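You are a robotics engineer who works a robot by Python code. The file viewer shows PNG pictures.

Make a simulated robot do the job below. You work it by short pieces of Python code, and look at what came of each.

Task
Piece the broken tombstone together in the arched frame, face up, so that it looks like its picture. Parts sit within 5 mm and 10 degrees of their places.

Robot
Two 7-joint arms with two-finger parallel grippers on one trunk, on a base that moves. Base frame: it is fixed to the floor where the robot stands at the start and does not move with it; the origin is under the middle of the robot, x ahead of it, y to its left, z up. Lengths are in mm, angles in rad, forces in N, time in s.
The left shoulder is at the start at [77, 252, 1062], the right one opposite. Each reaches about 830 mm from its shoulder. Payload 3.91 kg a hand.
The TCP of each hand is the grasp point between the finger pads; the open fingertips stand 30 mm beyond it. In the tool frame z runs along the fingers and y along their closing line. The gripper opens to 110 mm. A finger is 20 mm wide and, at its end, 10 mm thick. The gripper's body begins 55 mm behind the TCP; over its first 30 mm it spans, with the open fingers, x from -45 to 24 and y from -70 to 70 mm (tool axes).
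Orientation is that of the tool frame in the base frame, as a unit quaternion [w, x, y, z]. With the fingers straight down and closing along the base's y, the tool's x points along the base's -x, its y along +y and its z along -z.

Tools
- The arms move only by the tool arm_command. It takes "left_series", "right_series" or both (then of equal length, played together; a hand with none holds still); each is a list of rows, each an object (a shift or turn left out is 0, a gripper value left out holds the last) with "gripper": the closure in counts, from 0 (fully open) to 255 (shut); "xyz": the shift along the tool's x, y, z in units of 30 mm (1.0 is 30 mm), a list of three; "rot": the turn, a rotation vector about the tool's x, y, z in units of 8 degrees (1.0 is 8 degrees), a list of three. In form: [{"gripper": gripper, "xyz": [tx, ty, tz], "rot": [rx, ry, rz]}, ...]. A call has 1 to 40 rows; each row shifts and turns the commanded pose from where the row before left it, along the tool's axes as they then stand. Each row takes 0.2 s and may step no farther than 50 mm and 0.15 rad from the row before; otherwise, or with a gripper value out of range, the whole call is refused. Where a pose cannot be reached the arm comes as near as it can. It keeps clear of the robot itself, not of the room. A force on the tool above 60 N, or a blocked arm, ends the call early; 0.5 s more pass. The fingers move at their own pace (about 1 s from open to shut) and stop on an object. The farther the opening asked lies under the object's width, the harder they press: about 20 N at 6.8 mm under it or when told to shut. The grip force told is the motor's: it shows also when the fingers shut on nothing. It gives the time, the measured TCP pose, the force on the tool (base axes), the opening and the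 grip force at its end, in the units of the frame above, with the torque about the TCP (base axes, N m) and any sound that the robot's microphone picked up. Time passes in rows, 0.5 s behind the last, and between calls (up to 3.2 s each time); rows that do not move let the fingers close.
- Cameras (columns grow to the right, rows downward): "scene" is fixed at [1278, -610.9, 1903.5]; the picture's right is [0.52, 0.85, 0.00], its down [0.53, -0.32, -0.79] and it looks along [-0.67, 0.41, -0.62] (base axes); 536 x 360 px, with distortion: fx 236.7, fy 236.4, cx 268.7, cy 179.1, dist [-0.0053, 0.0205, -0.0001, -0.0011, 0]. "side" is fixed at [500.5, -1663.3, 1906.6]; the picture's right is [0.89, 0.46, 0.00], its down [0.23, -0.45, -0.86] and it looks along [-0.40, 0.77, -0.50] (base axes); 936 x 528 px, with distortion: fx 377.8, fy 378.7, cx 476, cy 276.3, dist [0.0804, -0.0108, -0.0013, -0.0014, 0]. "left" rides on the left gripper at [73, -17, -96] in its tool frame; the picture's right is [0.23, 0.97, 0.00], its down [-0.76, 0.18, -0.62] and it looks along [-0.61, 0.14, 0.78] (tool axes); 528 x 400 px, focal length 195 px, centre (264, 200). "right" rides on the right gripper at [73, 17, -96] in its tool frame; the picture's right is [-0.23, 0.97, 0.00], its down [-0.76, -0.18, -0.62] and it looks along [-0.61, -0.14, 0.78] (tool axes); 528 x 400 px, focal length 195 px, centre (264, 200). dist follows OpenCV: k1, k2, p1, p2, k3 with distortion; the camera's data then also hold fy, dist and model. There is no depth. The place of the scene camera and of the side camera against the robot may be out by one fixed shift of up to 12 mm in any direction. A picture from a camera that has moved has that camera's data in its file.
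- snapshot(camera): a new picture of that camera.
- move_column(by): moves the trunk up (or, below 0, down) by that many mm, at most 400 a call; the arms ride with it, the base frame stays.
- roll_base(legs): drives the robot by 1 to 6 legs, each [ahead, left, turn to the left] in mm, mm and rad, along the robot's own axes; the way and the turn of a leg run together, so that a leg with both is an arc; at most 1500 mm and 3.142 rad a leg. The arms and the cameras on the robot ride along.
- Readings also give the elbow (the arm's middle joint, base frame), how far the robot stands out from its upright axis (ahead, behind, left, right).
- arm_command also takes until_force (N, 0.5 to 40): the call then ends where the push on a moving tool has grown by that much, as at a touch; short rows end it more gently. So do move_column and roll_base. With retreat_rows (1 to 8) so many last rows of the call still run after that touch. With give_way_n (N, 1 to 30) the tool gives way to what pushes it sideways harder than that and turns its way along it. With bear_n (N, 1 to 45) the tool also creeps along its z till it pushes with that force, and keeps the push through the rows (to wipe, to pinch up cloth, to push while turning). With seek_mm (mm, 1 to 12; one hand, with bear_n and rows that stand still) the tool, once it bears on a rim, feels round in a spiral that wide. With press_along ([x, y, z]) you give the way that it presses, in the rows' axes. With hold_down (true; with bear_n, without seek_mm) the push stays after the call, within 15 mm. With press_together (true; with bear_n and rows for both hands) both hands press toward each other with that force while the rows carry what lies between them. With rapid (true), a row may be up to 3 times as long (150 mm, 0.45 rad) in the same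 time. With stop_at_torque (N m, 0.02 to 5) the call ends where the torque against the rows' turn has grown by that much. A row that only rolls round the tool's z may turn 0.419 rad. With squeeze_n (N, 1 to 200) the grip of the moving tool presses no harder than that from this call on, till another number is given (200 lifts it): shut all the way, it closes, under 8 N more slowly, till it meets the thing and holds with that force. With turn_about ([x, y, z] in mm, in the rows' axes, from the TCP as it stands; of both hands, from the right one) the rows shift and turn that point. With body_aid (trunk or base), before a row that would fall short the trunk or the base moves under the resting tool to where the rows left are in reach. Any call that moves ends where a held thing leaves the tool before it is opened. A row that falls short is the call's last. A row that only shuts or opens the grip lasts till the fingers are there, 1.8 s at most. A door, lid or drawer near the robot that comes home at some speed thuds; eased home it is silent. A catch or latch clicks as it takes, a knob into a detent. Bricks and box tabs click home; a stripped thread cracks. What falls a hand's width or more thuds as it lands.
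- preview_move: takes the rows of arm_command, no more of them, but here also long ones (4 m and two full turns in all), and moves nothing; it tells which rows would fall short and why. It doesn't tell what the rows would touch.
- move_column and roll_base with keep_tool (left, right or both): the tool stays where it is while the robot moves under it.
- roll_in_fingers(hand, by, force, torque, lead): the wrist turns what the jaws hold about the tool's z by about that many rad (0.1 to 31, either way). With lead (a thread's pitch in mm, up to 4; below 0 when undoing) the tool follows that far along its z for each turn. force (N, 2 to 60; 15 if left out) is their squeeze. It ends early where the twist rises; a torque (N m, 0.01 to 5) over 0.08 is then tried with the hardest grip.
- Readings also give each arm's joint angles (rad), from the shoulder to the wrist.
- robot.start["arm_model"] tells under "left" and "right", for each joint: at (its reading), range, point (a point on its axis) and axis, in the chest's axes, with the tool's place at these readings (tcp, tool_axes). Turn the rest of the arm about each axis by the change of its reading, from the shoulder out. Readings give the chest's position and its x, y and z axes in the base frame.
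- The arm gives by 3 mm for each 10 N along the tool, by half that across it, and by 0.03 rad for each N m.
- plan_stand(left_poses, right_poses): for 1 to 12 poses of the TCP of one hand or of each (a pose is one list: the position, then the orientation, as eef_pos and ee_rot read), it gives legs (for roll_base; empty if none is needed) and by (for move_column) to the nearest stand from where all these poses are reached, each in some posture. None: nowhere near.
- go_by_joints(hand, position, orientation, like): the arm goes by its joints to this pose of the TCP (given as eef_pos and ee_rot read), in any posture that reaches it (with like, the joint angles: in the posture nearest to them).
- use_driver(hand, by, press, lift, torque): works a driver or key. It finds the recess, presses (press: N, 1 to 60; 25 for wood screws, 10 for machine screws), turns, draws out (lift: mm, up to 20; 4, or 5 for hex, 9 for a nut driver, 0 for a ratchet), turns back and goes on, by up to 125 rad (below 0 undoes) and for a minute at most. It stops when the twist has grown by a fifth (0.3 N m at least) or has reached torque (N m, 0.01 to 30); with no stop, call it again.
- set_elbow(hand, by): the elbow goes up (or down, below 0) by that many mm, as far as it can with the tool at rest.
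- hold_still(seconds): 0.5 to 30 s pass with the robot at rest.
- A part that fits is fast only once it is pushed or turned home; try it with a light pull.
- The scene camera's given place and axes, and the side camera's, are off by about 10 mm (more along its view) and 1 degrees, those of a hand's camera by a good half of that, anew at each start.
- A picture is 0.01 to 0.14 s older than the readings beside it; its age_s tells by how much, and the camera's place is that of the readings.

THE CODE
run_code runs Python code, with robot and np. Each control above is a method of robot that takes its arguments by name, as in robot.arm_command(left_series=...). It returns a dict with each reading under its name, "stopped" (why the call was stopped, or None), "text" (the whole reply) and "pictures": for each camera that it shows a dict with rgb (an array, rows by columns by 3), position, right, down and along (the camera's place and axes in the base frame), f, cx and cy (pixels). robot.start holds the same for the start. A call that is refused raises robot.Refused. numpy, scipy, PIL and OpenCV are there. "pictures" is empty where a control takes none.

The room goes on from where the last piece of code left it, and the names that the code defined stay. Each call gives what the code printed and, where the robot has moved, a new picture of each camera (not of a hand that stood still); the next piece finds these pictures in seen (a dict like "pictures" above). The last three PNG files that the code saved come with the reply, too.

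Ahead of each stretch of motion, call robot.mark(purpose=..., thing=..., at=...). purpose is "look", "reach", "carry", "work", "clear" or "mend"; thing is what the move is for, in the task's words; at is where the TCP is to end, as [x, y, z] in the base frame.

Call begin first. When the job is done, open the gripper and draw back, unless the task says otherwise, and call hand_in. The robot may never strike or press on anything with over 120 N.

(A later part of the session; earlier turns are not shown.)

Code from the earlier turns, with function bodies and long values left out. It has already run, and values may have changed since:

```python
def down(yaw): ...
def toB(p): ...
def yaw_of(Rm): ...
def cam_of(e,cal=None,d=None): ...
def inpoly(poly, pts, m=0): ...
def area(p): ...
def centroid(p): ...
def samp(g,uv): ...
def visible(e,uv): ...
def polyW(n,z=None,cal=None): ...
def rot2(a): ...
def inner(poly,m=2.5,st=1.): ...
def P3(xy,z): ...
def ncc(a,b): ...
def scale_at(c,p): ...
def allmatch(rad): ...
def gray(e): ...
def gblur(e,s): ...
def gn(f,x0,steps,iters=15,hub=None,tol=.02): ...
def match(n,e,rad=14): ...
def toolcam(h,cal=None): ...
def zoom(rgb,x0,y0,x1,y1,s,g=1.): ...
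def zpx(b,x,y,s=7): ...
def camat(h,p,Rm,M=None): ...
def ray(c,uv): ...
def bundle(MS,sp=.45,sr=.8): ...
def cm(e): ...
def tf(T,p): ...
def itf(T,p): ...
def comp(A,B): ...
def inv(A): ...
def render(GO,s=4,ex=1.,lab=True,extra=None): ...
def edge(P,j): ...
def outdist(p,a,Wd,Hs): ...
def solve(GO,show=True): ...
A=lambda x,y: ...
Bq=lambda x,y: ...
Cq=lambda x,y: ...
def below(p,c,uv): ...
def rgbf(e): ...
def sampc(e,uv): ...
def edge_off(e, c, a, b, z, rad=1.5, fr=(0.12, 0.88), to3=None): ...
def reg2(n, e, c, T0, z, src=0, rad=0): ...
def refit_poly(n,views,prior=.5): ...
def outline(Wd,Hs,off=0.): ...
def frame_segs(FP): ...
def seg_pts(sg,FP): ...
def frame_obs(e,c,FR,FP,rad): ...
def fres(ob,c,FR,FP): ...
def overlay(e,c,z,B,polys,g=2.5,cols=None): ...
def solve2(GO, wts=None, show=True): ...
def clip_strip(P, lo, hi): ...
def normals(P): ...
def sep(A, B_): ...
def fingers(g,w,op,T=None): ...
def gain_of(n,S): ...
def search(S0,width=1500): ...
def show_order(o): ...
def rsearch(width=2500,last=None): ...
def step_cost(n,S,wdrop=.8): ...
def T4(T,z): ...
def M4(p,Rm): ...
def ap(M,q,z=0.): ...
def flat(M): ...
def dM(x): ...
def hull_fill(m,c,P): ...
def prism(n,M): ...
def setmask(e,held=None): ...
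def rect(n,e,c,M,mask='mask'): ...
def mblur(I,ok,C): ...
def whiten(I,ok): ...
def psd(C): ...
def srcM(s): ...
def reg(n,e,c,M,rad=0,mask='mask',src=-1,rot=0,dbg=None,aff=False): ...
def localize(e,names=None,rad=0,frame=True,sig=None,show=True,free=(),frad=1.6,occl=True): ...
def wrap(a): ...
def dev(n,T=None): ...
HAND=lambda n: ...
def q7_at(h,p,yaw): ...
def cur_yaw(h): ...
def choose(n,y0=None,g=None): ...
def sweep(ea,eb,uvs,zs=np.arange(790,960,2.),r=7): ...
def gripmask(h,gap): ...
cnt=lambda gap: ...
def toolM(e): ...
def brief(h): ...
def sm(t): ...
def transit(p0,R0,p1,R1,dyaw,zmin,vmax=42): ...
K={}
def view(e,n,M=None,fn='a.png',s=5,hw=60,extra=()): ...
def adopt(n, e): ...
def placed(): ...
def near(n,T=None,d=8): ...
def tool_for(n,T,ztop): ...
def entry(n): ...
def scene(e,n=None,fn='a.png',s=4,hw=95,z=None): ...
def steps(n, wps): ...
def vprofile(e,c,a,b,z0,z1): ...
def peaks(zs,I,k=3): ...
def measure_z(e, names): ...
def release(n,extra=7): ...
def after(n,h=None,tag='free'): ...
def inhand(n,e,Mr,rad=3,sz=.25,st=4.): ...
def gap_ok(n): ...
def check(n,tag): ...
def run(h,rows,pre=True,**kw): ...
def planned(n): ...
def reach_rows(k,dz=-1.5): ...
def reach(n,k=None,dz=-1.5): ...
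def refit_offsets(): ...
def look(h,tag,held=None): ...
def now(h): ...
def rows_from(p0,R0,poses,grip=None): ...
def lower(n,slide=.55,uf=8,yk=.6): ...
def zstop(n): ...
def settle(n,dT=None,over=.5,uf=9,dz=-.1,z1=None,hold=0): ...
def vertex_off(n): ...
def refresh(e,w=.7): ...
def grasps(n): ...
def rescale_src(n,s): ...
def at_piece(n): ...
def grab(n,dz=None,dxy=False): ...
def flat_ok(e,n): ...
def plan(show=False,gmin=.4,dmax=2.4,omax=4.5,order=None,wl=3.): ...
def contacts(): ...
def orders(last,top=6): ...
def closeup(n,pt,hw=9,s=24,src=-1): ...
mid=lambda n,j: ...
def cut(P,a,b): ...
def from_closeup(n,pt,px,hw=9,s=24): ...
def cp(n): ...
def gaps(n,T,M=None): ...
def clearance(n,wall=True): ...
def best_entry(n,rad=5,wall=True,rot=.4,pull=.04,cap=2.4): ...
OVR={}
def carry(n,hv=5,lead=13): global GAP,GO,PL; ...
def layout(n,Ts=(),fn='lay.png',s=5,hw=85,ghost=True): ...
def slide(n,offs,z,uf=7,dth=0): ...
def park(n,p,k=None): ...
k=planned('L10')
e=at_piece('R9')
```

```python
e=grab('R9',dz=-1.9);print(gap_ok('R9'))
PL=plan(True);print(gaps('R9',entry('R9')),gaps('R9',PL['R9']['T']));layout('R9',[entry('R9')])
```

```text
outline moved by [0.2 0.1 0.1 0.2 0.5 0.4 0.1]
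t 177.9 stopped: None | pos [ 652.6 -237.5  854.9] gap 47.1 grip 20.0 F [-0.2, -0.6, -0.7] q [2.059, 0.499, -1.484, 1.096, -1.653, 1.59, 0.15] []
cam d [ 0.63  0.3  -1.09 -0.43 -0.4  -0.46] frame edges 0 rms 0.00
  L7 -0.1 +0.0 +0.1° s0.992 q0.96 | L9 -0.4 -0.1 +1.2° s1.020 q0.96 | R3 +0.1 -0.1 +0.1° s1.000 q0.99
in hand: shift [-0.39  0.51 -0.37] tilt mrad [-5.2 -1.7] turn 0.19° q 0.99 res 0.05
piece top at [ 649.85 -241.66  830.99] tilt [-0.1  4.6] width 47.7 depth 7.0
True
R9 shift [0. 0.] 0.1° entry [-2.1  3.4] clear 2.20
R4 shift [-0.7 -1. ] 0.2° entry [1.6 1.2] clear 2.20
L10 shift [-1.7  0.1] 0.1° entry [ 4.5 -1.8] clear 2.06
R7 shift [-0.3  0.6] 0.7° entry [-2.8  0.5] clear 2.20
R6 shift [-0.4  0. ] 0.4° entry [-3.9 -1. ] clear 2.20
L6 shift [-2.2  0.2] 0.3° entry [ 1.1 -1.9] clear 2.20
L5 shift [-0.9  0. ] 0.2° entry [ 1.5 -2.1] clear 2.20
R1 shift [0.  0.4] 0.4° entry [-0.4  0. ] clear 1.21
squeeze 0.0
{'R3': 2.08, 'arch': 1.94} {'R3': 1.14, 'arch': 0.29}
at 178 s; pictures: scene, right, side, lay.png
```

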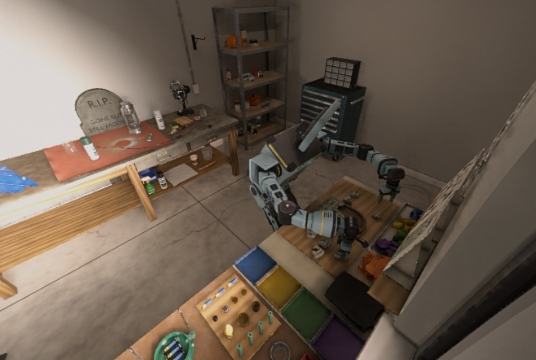

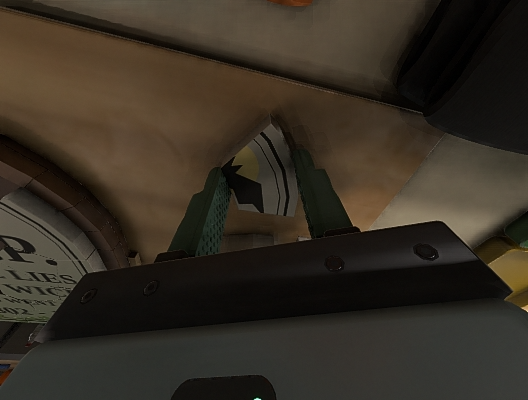

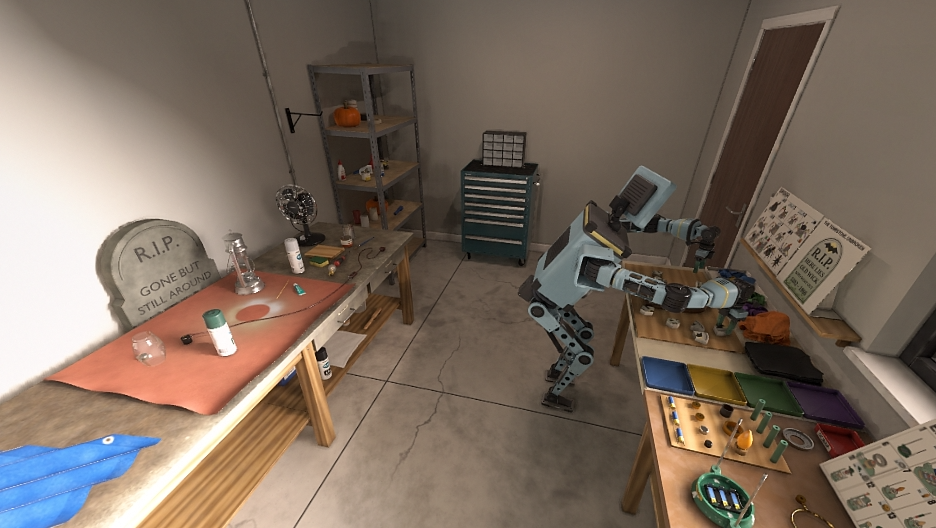

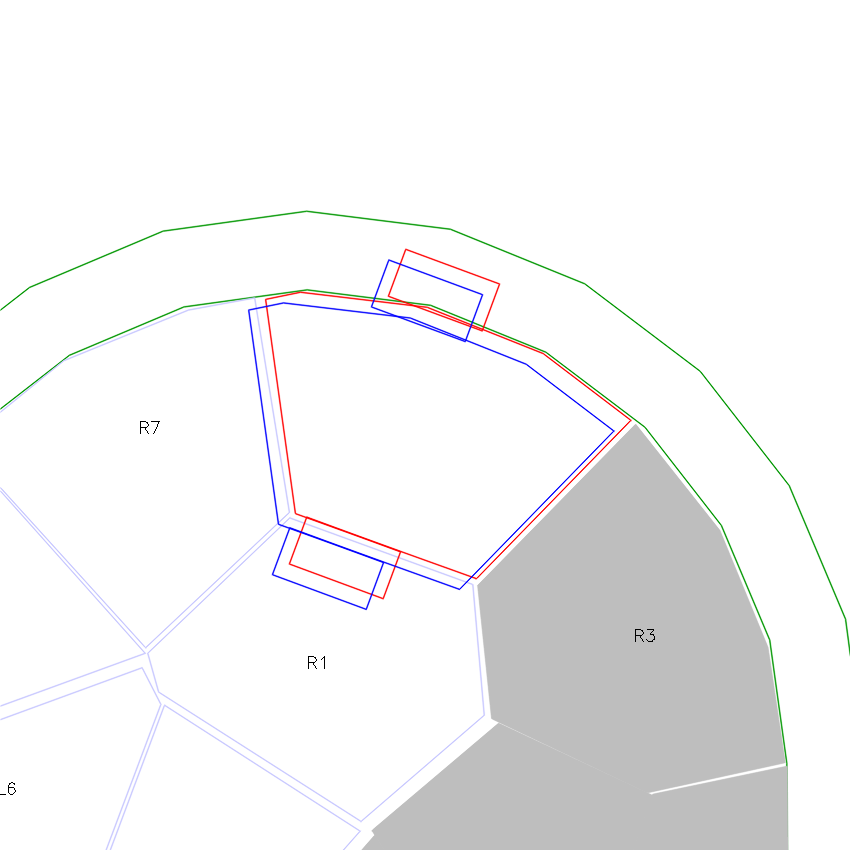

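```python
OVR['R9']={'off':[-2.4,3.9]}
e=carry('R9',hv=5.5);scene(e,'R9');print(gaps('R9',entry('R9')),gaps('R9',PL['R9']['T']))
```

```text
t 181.0 stopped: None | pos [604.2 -18.3 892.3] gap 47.1 grip 19.8 F [-1.0, 0.0, -0.4] q [2.119, 0.105, -1.471, 1.091, -1.628, 1.651, -0.232] []
in hand: shift [-0.01 -0.    0.03] tilt mrad [-3.3  0.2] turn 0.06° q 0.97 res 0.02
cam d [ 0.12 -0.02  0.04 -0.53 -0.07 -0.59] frame edges 19 rms 0.36
  L1 +0.1 -0.1 +0.0° s0.996 q0.97 | L2 +0.0 -0.2 +0.1° s1.000 q0.89 | L9 +0.0 -0.0 -0.0° s0.998 q0.99 | R2 +0.0 -0.1 -0.0° s1.000 q0.98 | R3 +0.2 -0.2 -0.1° s0.999 q0.99 | R5 +0.1 -0.1 +0.0° s0.999 q0.98 | R8 -0.1 -0.1 -0.0° s1.000 q0.99 | R10 -0.0 -0.0 +0.0° s0.999 q0.94
piece: off goal [-1.15  3.45] -0.08° entry [-2.4  3.9] clear 2.2 bottom over floor 29.98 tilt [-3.9  1.6] gaps {'R3': 2.87, 'arch': 0.87}
{'R3': 2.31, 'arch': 2.08} {'R3': 1.19, 'arch': 0.24}
at 181 s; pictures: scene, right, side, a.png
```

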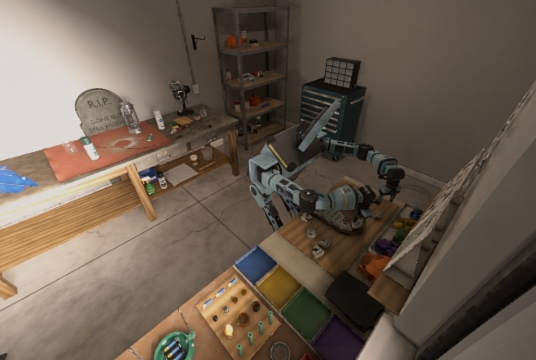

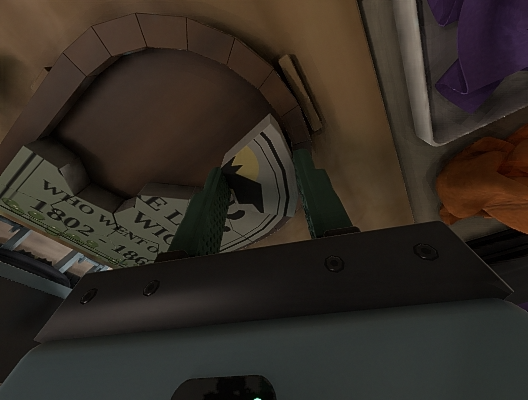

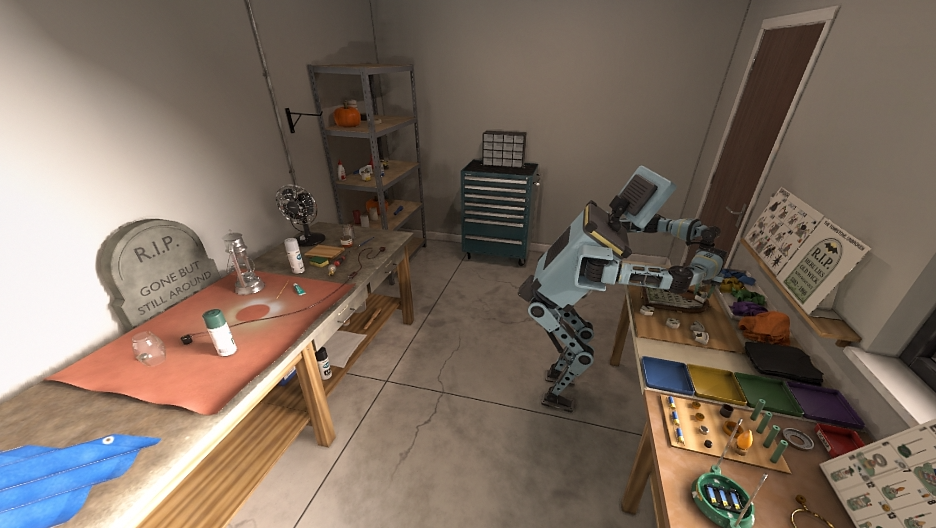

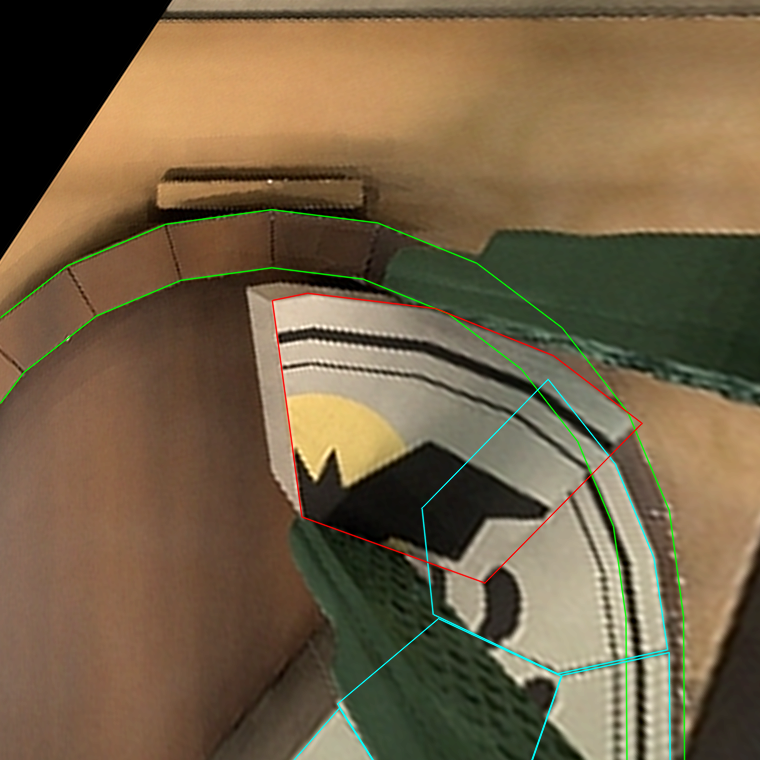

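```python
PL['R9']['T']=PL['R9']['T']+[0,-.5,0];PL['R9']['off']=np.array([-2.6,4.3])
e=lower('R9',slide=.65);scene(e,'R9',s=6,hw=65)
```

```text
t 182.9 stopped: None | pos [601.4 -20.3 866.1] gap 47.1 grip 20.3 F [0.1, 0.4, -0.3] q [2.075, 0.12, -1.491, 1.115, -1.653, 1.613, -0.223] []
aimed at [-0.91  1.5 ] 2.6
in hand: shift [0.02 0.01 0.05] tilt mrad [-2.7  0.6] turn 0.07° q 0.97 res 0.01
cam d [-0.17 -0.28  0.13 -0.26  0.45 -0.34] frame edges 11 rms 0.26
  L2 +0.1 -0.2 +0.5° s1.005 q0.85 | L9 +0.1 +0.0 -0.0° s0.999 q0.99 | R2 +0.1 -0.1 -0.0° s0.998 q0.98 | R3 -0.0 -0.3 +0.3° s0.996 q0.99 | R5 +0.2 -0.0 +0.1° s0.998 q0.98 | R8 -0.0 -0.1 -0.0° s0.999 q0.99 | R10 -0.0 -0.1 +0.0° s0.999 q0.93
piece: off goal [-3.47  1.33] -0.05° entry [-2.6  4.3] clear 2.2 bottom over floor 1.85 tilt [-2.1  1.8] gaps {'R3': -0.63, 'arch': 3.55}
at 183 s; pictures: scene, right, side, a.png
```

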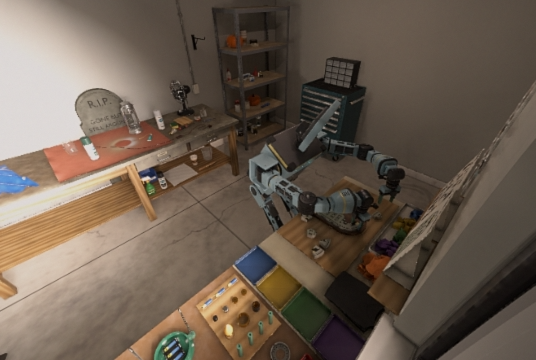

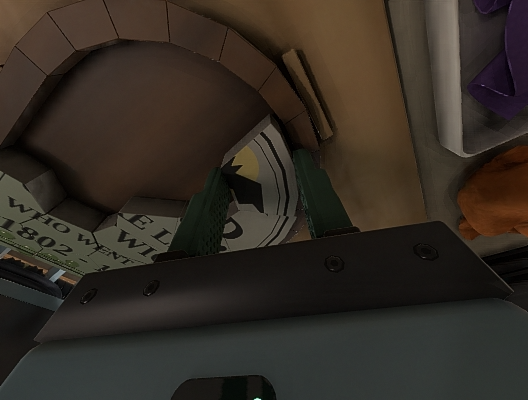

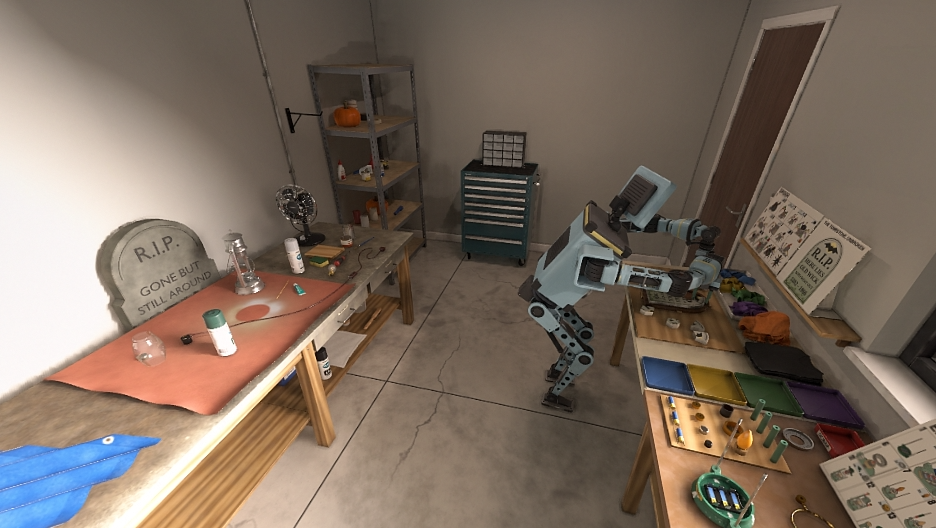

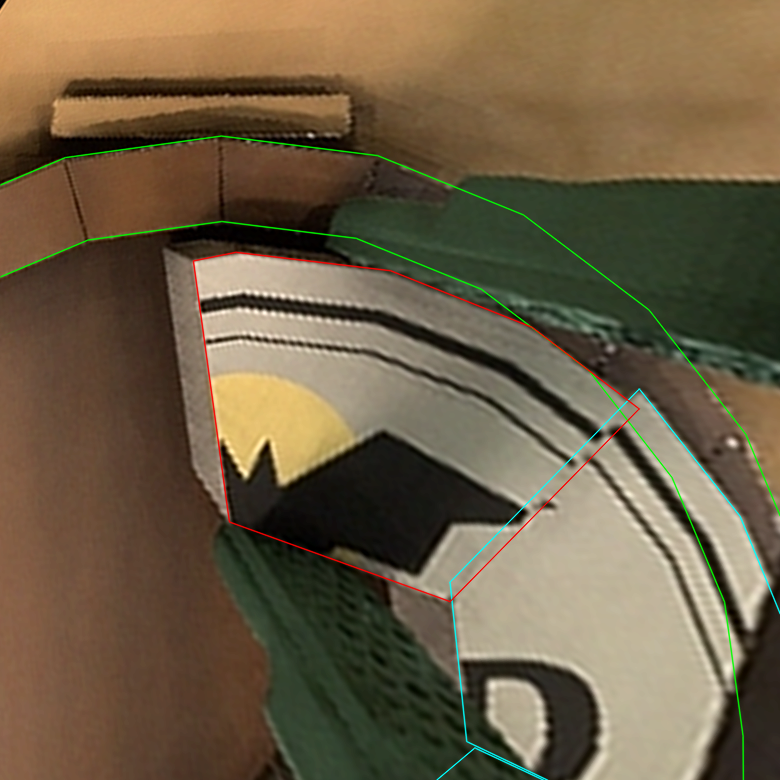

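```python
e=settle('R9',dT=[3.3,-1.4,0],over=.5,z1=-1.5);scene(e,'R9',s=6,hw=65)
```

```text
t 183.9 stopped: None | pos [605.7 -22.4 863.6] gap 47.1 grip 20.0 F [-1.4, -0.7, -0.3] q [2.075, 0.113, -1.492, 1.091, -1.653, 1.609, -0.243] []
asked [ 3.76 -1.6 ] 0.00° -1.5 torque [-0.02, 0.05, -0.03]
in hand: shift [-0.    0.01  0.02] tilt mrad [-3.1  0.1] turn 0.08° q 0.97 res 0.01
cam d [1.79 0.01 0.02 0.03 0.48 0.08] frame edges 11 rms 0.28
  L2 +0.1 -0.0 +0.2° s1.006 q0.86 | L9 -0.0 +0.0 -0.1° s0.998 q0.99 | R2 +0.1 -0.0 +0.0° s0.999 q0.98 | R3 -0.2 -0.3 +0.2° s0.997 q0.99 | R5 +0.1 +0.1 -0.0° s0.997 q0.98 | R8 -0.0 -0.1 +0.1° s1.001 q0.99
piece: off goal [0.08 0.46] 0.00° entry [-2.6  4.3] clear 2.2 bottom over floor 1.01 tilt [-1.9  0.9] gaps {'R3': 1.22, 'arch': 0.16}
at 184 s; pictures: scene, right, side, a.png
```

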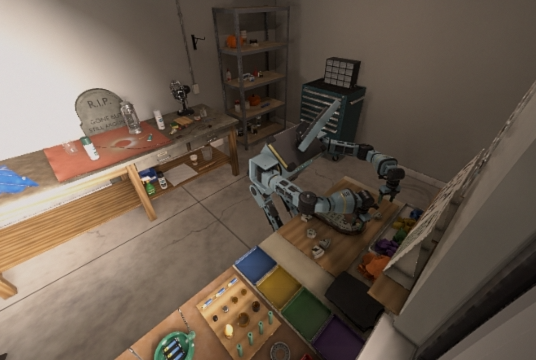

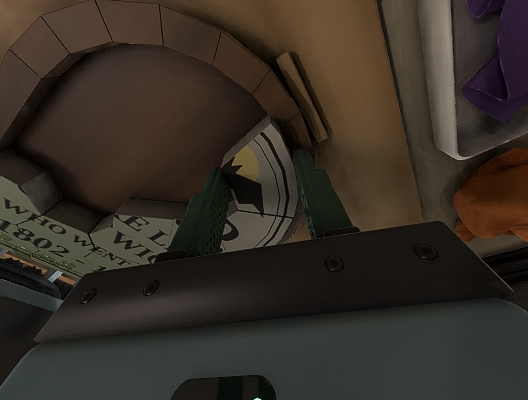

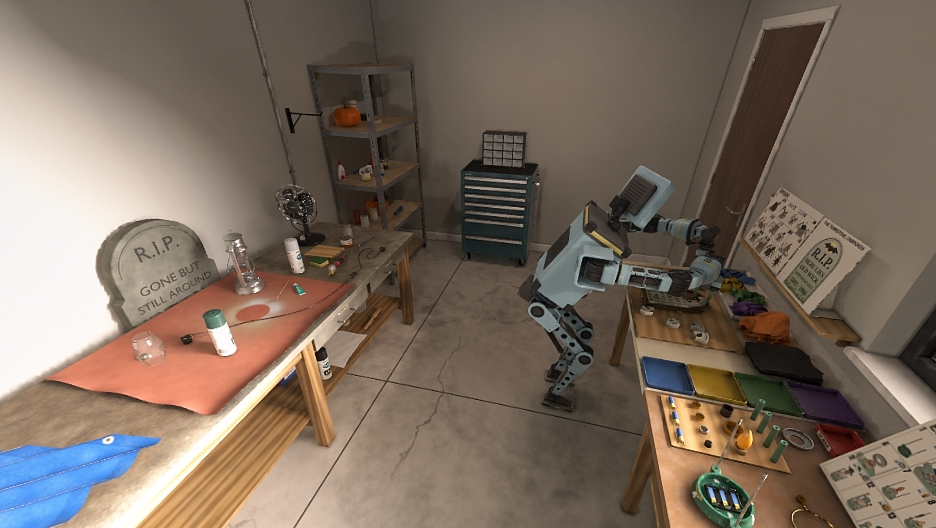

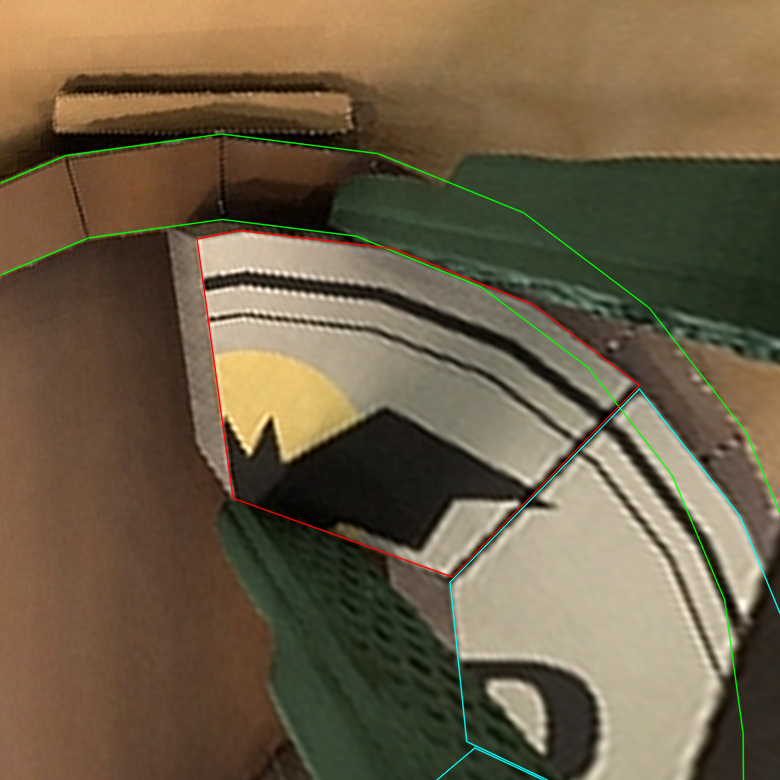

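```python
e=release('R9');print(flat_ok(e,'R9'));refresh(e);scene(e,'R9',s=5,hw=80);PL=plan(True)
```

```text
t 185.6 stopped: None | pos [607.5 -21.7 893.1] gap 53.8 grip 0.1 F [0.4, -0.1, 0.5] q [2.117, 0.108, -1.47, 1.077, -1.628, 1.651, -0.25] []
cam d [ 1.05  0.26  0.07 -0.11 -0.19 -0.38] frame edges 19 rms 0.42
  L1 -0.0 -0.1 +0.0° s0.999 q0.97 | L2 -0.1 -0.1 -0.0° s1.000 q0.90 | L9 -0.0 -0.0 -0.1° s0.999 q0.99 | R2 +0.0 -0.1 -0.1° s1.000 q0.98 | R3 +0.1 -0.4 +0.4° s1.000 q0.99 | R5 +0.0 -0.0 +0.0° s1.000 q0.98 | R8 -0.0 -0.1 +0.0° s0.999 q0.99 | R9 +0.0 +0.1 -0.1° s1.001 q0.97 | R10 +0.1 -0.0 +0.0° s0.997 q0.94
R9 from its place [0.13 0.04] 0.02° gaps {'R3': 1.47, 'arch': 0.08} height {'R3': (839.1, array([3., 0.])), 'R9': (839.1, array([-5., -0.]))}
True
R4 shift [-0.7 -1.2] 0.2° entry [1.5 1.4] clear 2.20
L10 shift [-1.4  0. ] 0.0° entry [ 4.5 -1.9] clear 2.18
R7 shift [-0.   0.3] 0.2° entry [-3.   0.8] clear 2.20
R6 shift [ 0.  -0.1] 0.1° entry [-3.7 -1. ] clear 2.20
L6 shift [-1.9  0.2] 0.1° entry [ 1.1 -1.9] clear 2.20
L5 shift [-0.9  0. ] 0.0° entry [ 1.2 -1.9] clear 2.20
R1 shift [0.  0.3] 0.0° entry [-0.4  0. ] clear 1.30
squeeze 0.0
at 186 s; pictures: scene, right, side, a.png
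```

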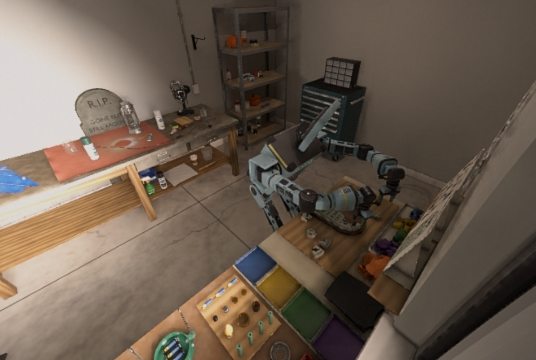

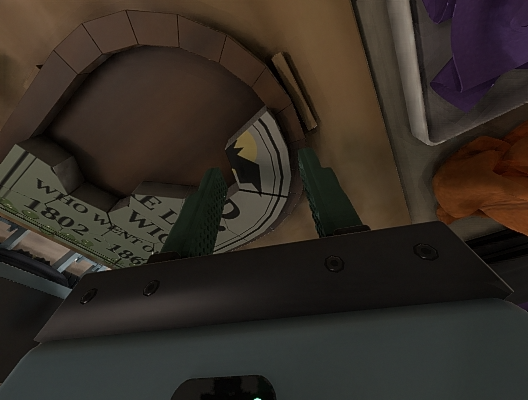

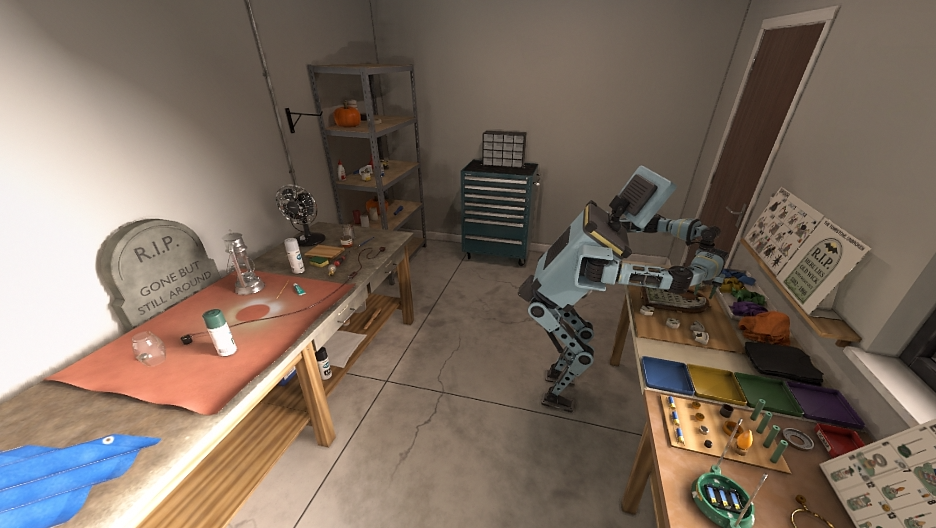

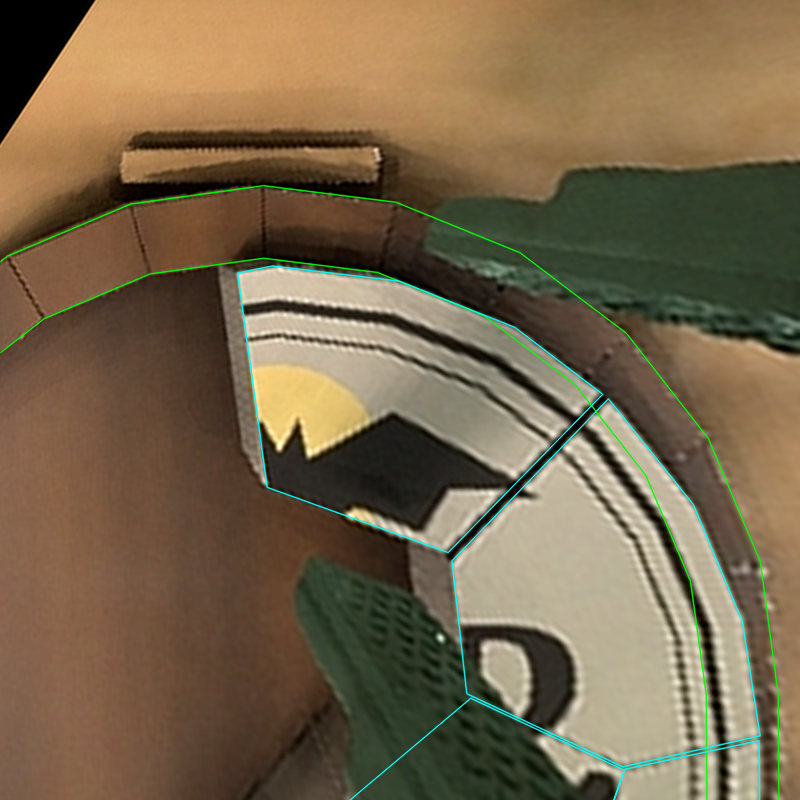

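```python
k=choose('R4');print({a:b for a,b in k.items() if a!='g'},k['g'])
e=reach('R4',k,dz=-.6);view(e,'R4')
```

```text
{'n': 'R4', 'h': 'right', 'drop': True, 'p': array([ 451.55783968, -240.97523361,  854.05276722]), 'yaw': np.float64(-1.8324811985875091), 'dl': np.float64(-0.46847226271982123), 'q7': (np.float64(-0.18), np.float64(0.63)), 'ok': True, 'pb': array([471.34141398,  34.23143139])} {'j': 0, 's': np.float64(-3.0), 'typ': 'A', 'pen': 0.0, 'w': np.float64(52.75927983854117), 'g': array([ 1.45643012,  2.71566274, -1.8324812 ]), 'pick': set(), 'fr': np.False_, 'block': {'L9', 'R8', 'L5'}}
R4 yaw -1.83 -> -2.30 A 0 -3.0 drop
t 188.5 stopped: None | pos [ 449.6 -241.5  853.5] gap 67.0 grip 0.0 F [-0.6, -0.1, 0.3] q [2.002, 0.953, -1.471, 2.084, -1.641, 1.602, -0.182] []
cam d [-0.71  0.34  0.51  0.09  0.24 -0.1 ] frame edges 0 rms 0.00
  R1 +0.1 -0.1 -0.2° s1.000 q0.99 | R4 +0.1 -0.0 -0.1° s1.001 q0.99 | R6 +0.1 -0.0 -0.1° s1.006 q0.98 | R7 -0.0 +0.1 +0.2° s0.999 q0.99
grip point in tool axes [ 0.27  0.28 -1.34] turn 0.1° tilt [-1.5 -0.8] tool [ 451.3 -241.2  852.7] aim [ 451.6 -241.   854.1]
contacts along the pads [[-1.9], [14.1, -14.2]]
at 189 s; pictures: scene, right, side, a.png
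```

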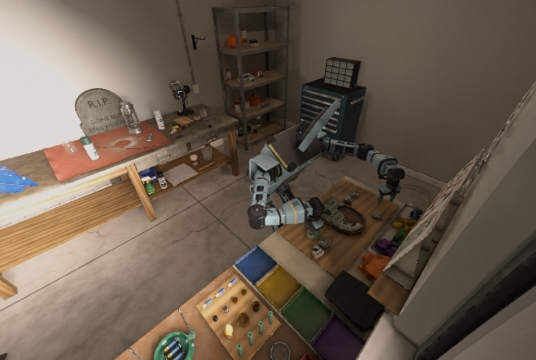

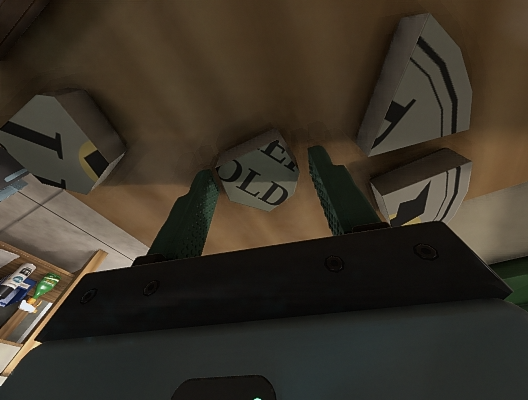

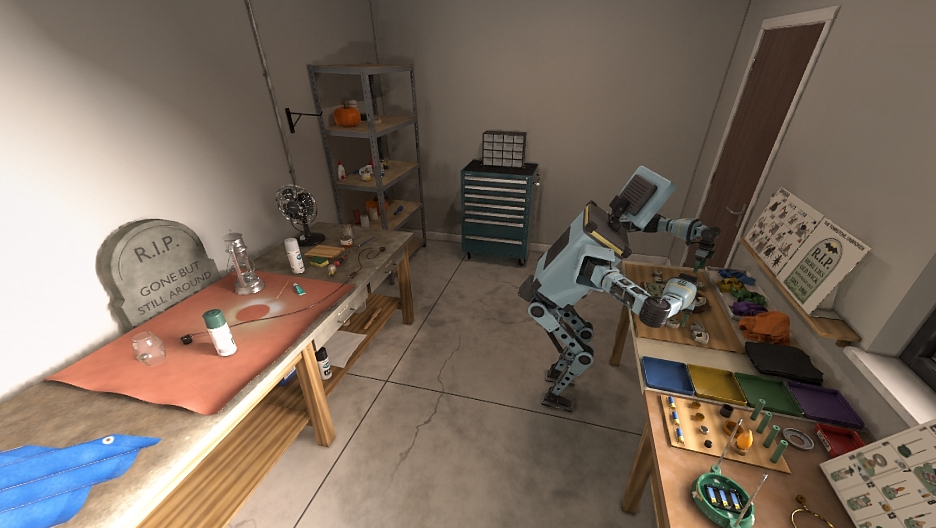

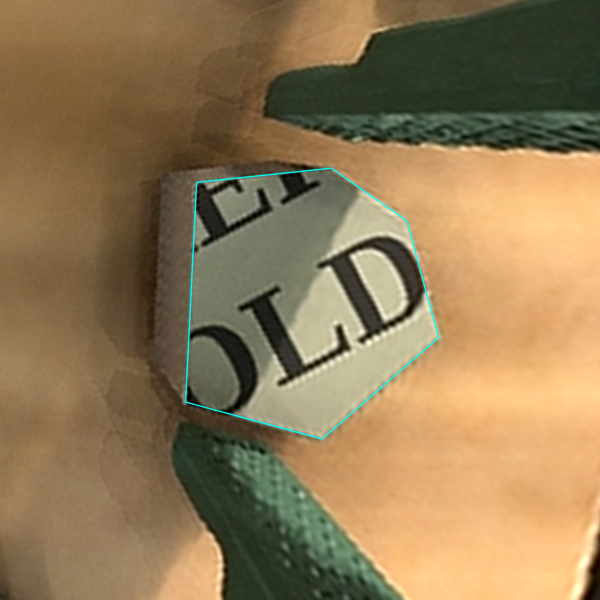

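```python
e=grab('R4');assert gap_ok('R4')
PL=plan();x,c=best_entry('R4',rad=6.5,cap=3.);print('best entry',x.round(2),c,'plan',PL['R4']['off'],gaps('R4',entry('R4')),gaps('R4',PL['R4']['T']))
OVR['R4']={'off':x[:2]}
e=carry('R4',hv=5.5);scene(e,'R4');print(gaps('R4',entry('R4')),gaps('R4',PL['R4']['T']));layout('R4',[entry('R4')])
```

```text
outline moved by [0.2 0.1 0.2 0.2 0.  0.1]
t 189.6 stopped: None | pos [ 449.4 -241.4  853.3] gap 52.3 grip 19.9 F [0.2, -0.5, 0.4] q [2.0, 0.955, -1.471, 2.086, -1.641, 1.602, -0.182] ['left_mean force: [0.1, -0.11, -0.06]', 'right_mean force: [0.11, 0.0, 0.17]']
cam d [-0.74  0.36  0.45  0.06  0.21 -0.12] frame edges 0 rms 0.00
  R1 +0.1 -0.2 -0.2° s1.000 q0.99 | R6 +0.1 -0.0 -0.1° s1.006 q0.98 | R7 +0.0 +0.1 +0.2° s0.998 q0.99
in hand: shift [ 0.2  -0.08  0.34] tilt mrad [ 0.2 -0.1] turn -0.05° q 1.00 res 0.02
piece top at [ 450.14 -243.72  831.03] tilt [-0.1 -0.2] width 52.8 depth 8.7
best entry [ 3.69  3.43 -0.  ] 3.0025425263262377 plan [1.48333474 1.52578637] {'L9': 2.38, 'R2': 1.91, 'R5': 2.11, 'R8': 2.65} {'L9': 1.74, 'R2': 0.11, 'R5': 0.32, 'R8': 2.61}
t 192.9 stopped: None | pos [472.4  38.7 891.9] gap 52.3 grip 19.9 F [0.5, 0.3, 0.0] q [2.138, 0.126, -1.503, 1.588, -1.566, 1.639, 0.62] []
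in hand: shift [ 0.02 -0.02 -0.01] tilt mrad [2.7 1.3] turn 0.10° q 0.99 res 0.02
cam d [ 0.44 -0.52  0.18  0.77 -0.36  0.58] frame edges 7 rms 0.40
  L1 -0.0 -0.1 -0.0° s0.996 q0.98 | L2 -0.1 -0.2 +0.1° s1.005 q0.91 | L3 -0.1 +0.0 +0.1° s1.001 q0.98 | L6 +0.5 +0.0 -0.0° s1.002 q0.99 | L7 -0.1 +0.1 +0.0° s0.997 q0.99 | R3 -0.2 +0.1 -0.1° s1.000 q0.99 | R6 +0.2 -0.2 -0.4° s1.013 q0.95 | R8 +0.2 -0.1 -0.0° s0.994 q0.99 | R9 -0.2 +0.1 +0.1° s1.000 q0.97
piece: off goal [3.48 4.23] 0.36° entry [3.7 3.4] clear 2.2 bottom over floor 30.14 tilt [ 2.5 -4. ] gaps {'L9': 3.9, 'R2': 4.37, 'R5': 5.11, 'R8': 2.16}
{'L9': 3.06, 'R2': 4.47, 'R5': 4.46, 'R8': 2.95} {'L9': 1.79, 'R2': 0.09, 'R5': 0.37, 'R8': 2.56}
at 193 s; pictures: scene, right, side, a.png, lay.png
```

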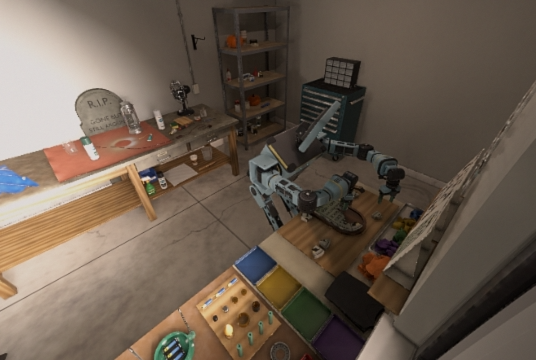

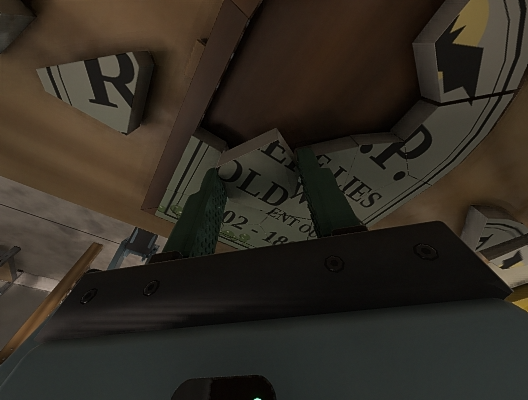

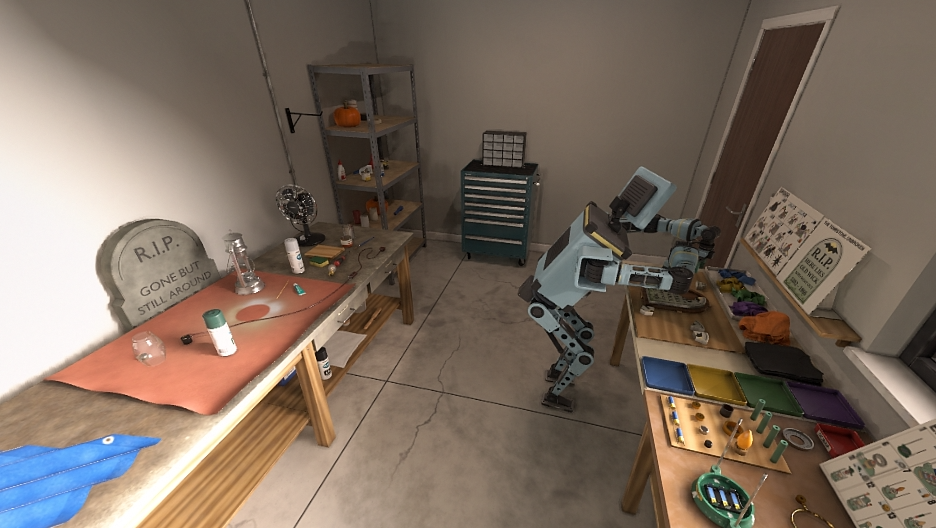

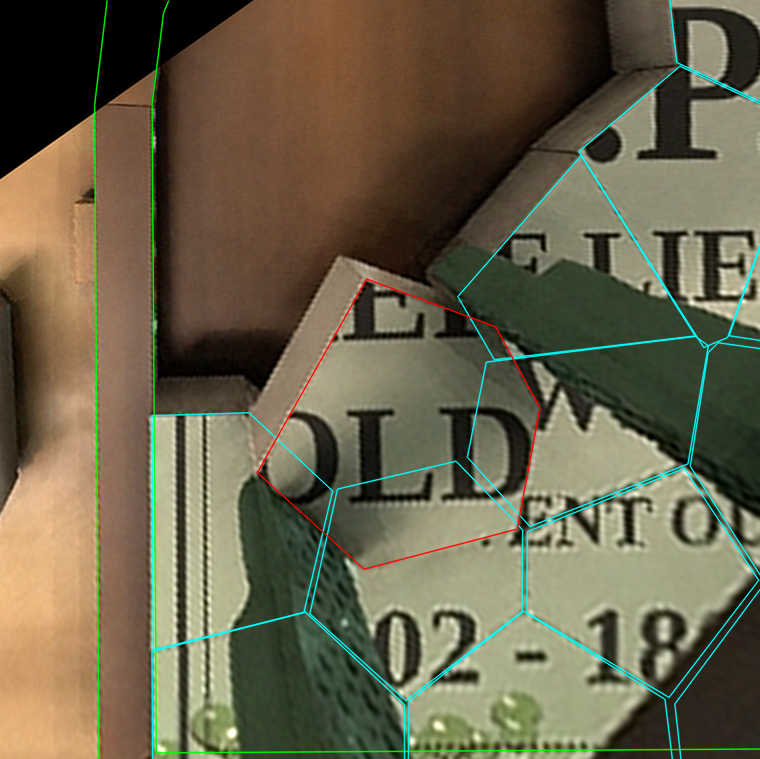

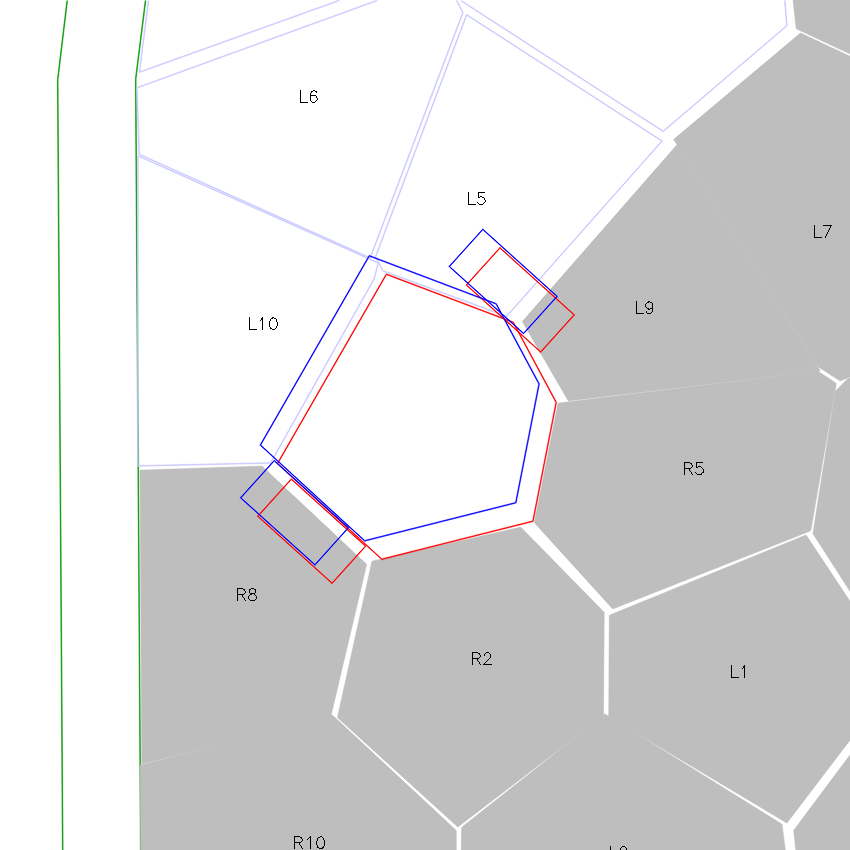

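```python
e=lower('R4',slide=.75);scene(e,'R4',s=6,hw=65)
```

```text
t 194.5 stopped: None | pos [467.8  35.2 871.4] gap 52.3 grip 20.7 F [0.2, 0.6, 0.5] q [2.11, 0.14, -1.527, 1.616, -1.599, 1.614, 0.639] []
aimed at [0.92 0.86] 11.9
in hand: shift [ 0.01 -0.05 -0.05] tilt mrad [2.7 1.1] turn 0.09° q 0.99 res 0.02
cam d [ 0.29  0.08 -0.25 -0.17 -0.28 -0.99] frame edges 7 rms 0.26
  L3 -0.1 +0.0 +0.0° s1.002 q0.98 | L6 +0.3 -0.0 +0.1° s1.002 q0.99 | L7 -0.0 +0.0 +0.0° s0.998 q0.99 | R2 -0.1 -0.2 +0.1° s0.999 q0.98 | R3 -0.1 +0.0 -0.2° s0.999 q1.00 | R5 +0.1 -0.1 +0.4° s0.999 q0.95 | R6 +0.5 +0.0 -0.1° s0.991 q0.98 | R8 -0.5 -0.2 +0.0° s0.999 q0.99 | R9 -0.1 +0.0 +0.1° s0.999 q0.93
piece: off goal [0.15 0.08] 0.07° entry [3.7 3.4] clear 2.2 bottom over floor 10.63 tilt [-4.1 -1.7] gaps {'L9': 1.8, 'R2': 0.23, 'R5': 0.47, 'R8': 2.59}
at 195 s; pictures: scene, right, side, a.png
```

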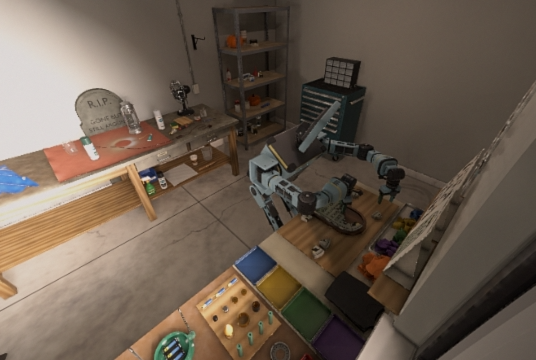

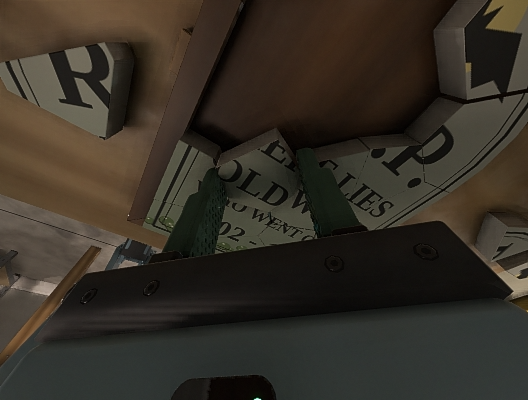

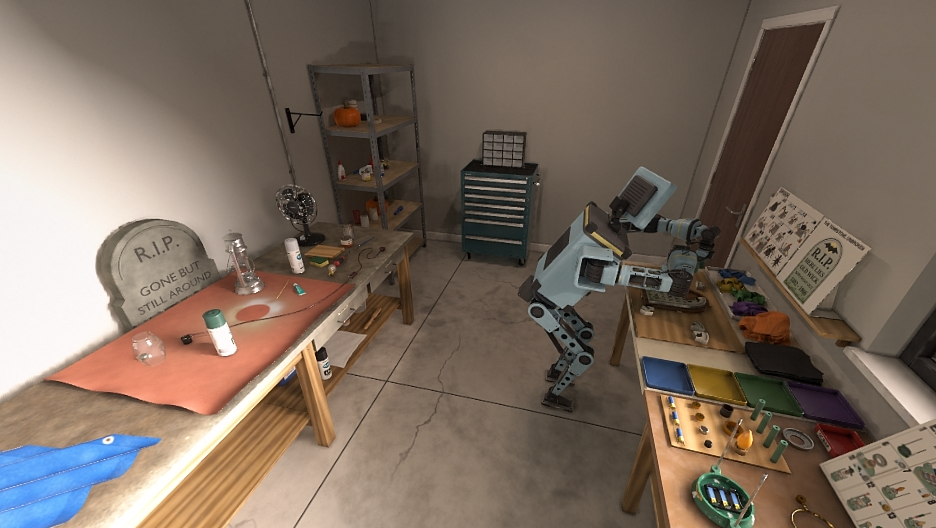

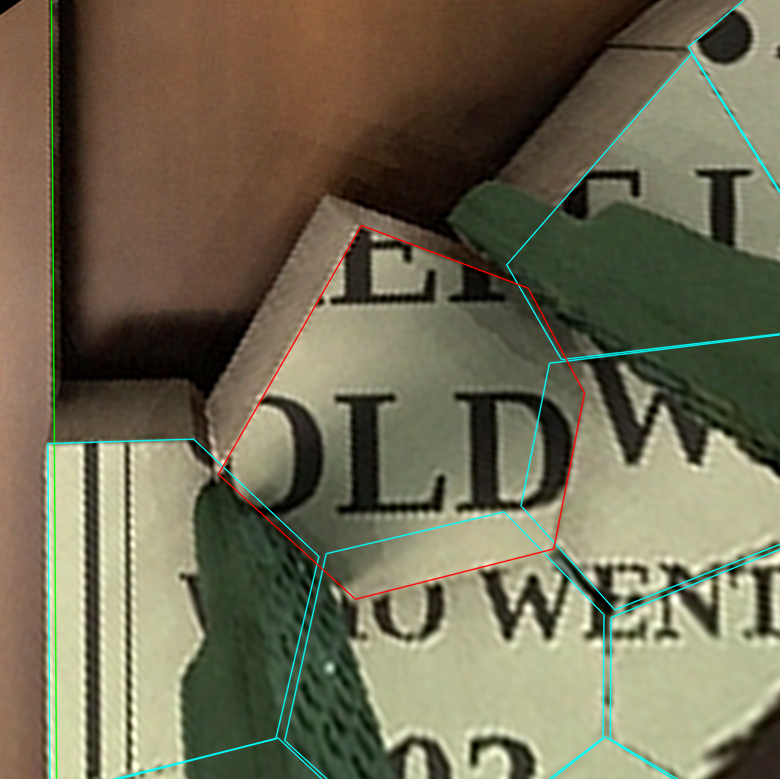

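```python
e=release('R4');print(flat_ok(e,'R4'));refresh(e);scene(e,'R4',s=5,hw=80);PL=plan(True)
```

```text
t 196.0 stopped: None | pos [469.6  36.6 902.2] gap 59.1 grip 0.0 F [-0.2, -0.2, -0.3] q [2.152, 0.133, -1.489, 1.607, -1.555, 1.655, 0.637] []
cam d [ 1.32  0.44 -0.83  0.14 -0.57 -0.12] frame edges 7 rms 0.20
  L1 -0.0 -0.3 +0.1° s0.997 q0.98 | L2 -0.1 -0.3 +0.1° s1.001 q0.92 | L3 -0.1 -0.1 +0.1° s1.000 q0.98 | L6 +0.3 -0.0 -0.0° s1.003 q0.99 | L7 -0.1 -0.1 +0.1° s0.998 q0.99 | R2 -0.2 -0.3 +0.1° s1.000 q0.98 | R3 -0.2 +0.0 -0.1° s1.000 q0.99 | R4 +0.2 -0.1 +0.0° s0.998 q0.99 | R5 -0.1 -0.2 +0.1° s0.995 q0.99 | R6 +0.3 +0.0 -0.3° s0.997 q0.95 | R8 -0.3 -0.1 +0.0° s1.000 q0.99 | R9 -0.2 +0.0 +0.1° s1.000 q0.97
R4 from its place [-0.34 -1.27] 0.11° gaps {'L9': 1.63, 'R2': 0.5, 'R5': 0.48, 'R8': 2.85} height {'R2': (838.7, array([-6.,  4.])), 'R4': (838.7, array([1., 7.])), 'R5': (838.5, array([ 4., -0.])), 'R8': (839.1, array([ 1., -3.]))}
True
L10 shift [-1.2  0. ] 0.0° entry [ 4.5 -1.9] clear 2.17
R7 shift [-0.7  1.1] 0.4° entry [-2.4  0. ] clear 2.20
R6 shift [-1.2  0. ] 0.2° entry [-3.9 -1. ] clear 2.20
L6 shift [-1.7  0.2] 0.1° entry [ 0.4 -3.5] clear 2.20
L5 shift [-0.4  0.4] 0.0° entry [ 1.  -2.3] clear 2.20
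R1 shift [-0.3  0.3] 0.0° entry [0. 0.] clear 1.29
squeeze 0.0
at 196 s; pictures: scene, right, side, a.png
```

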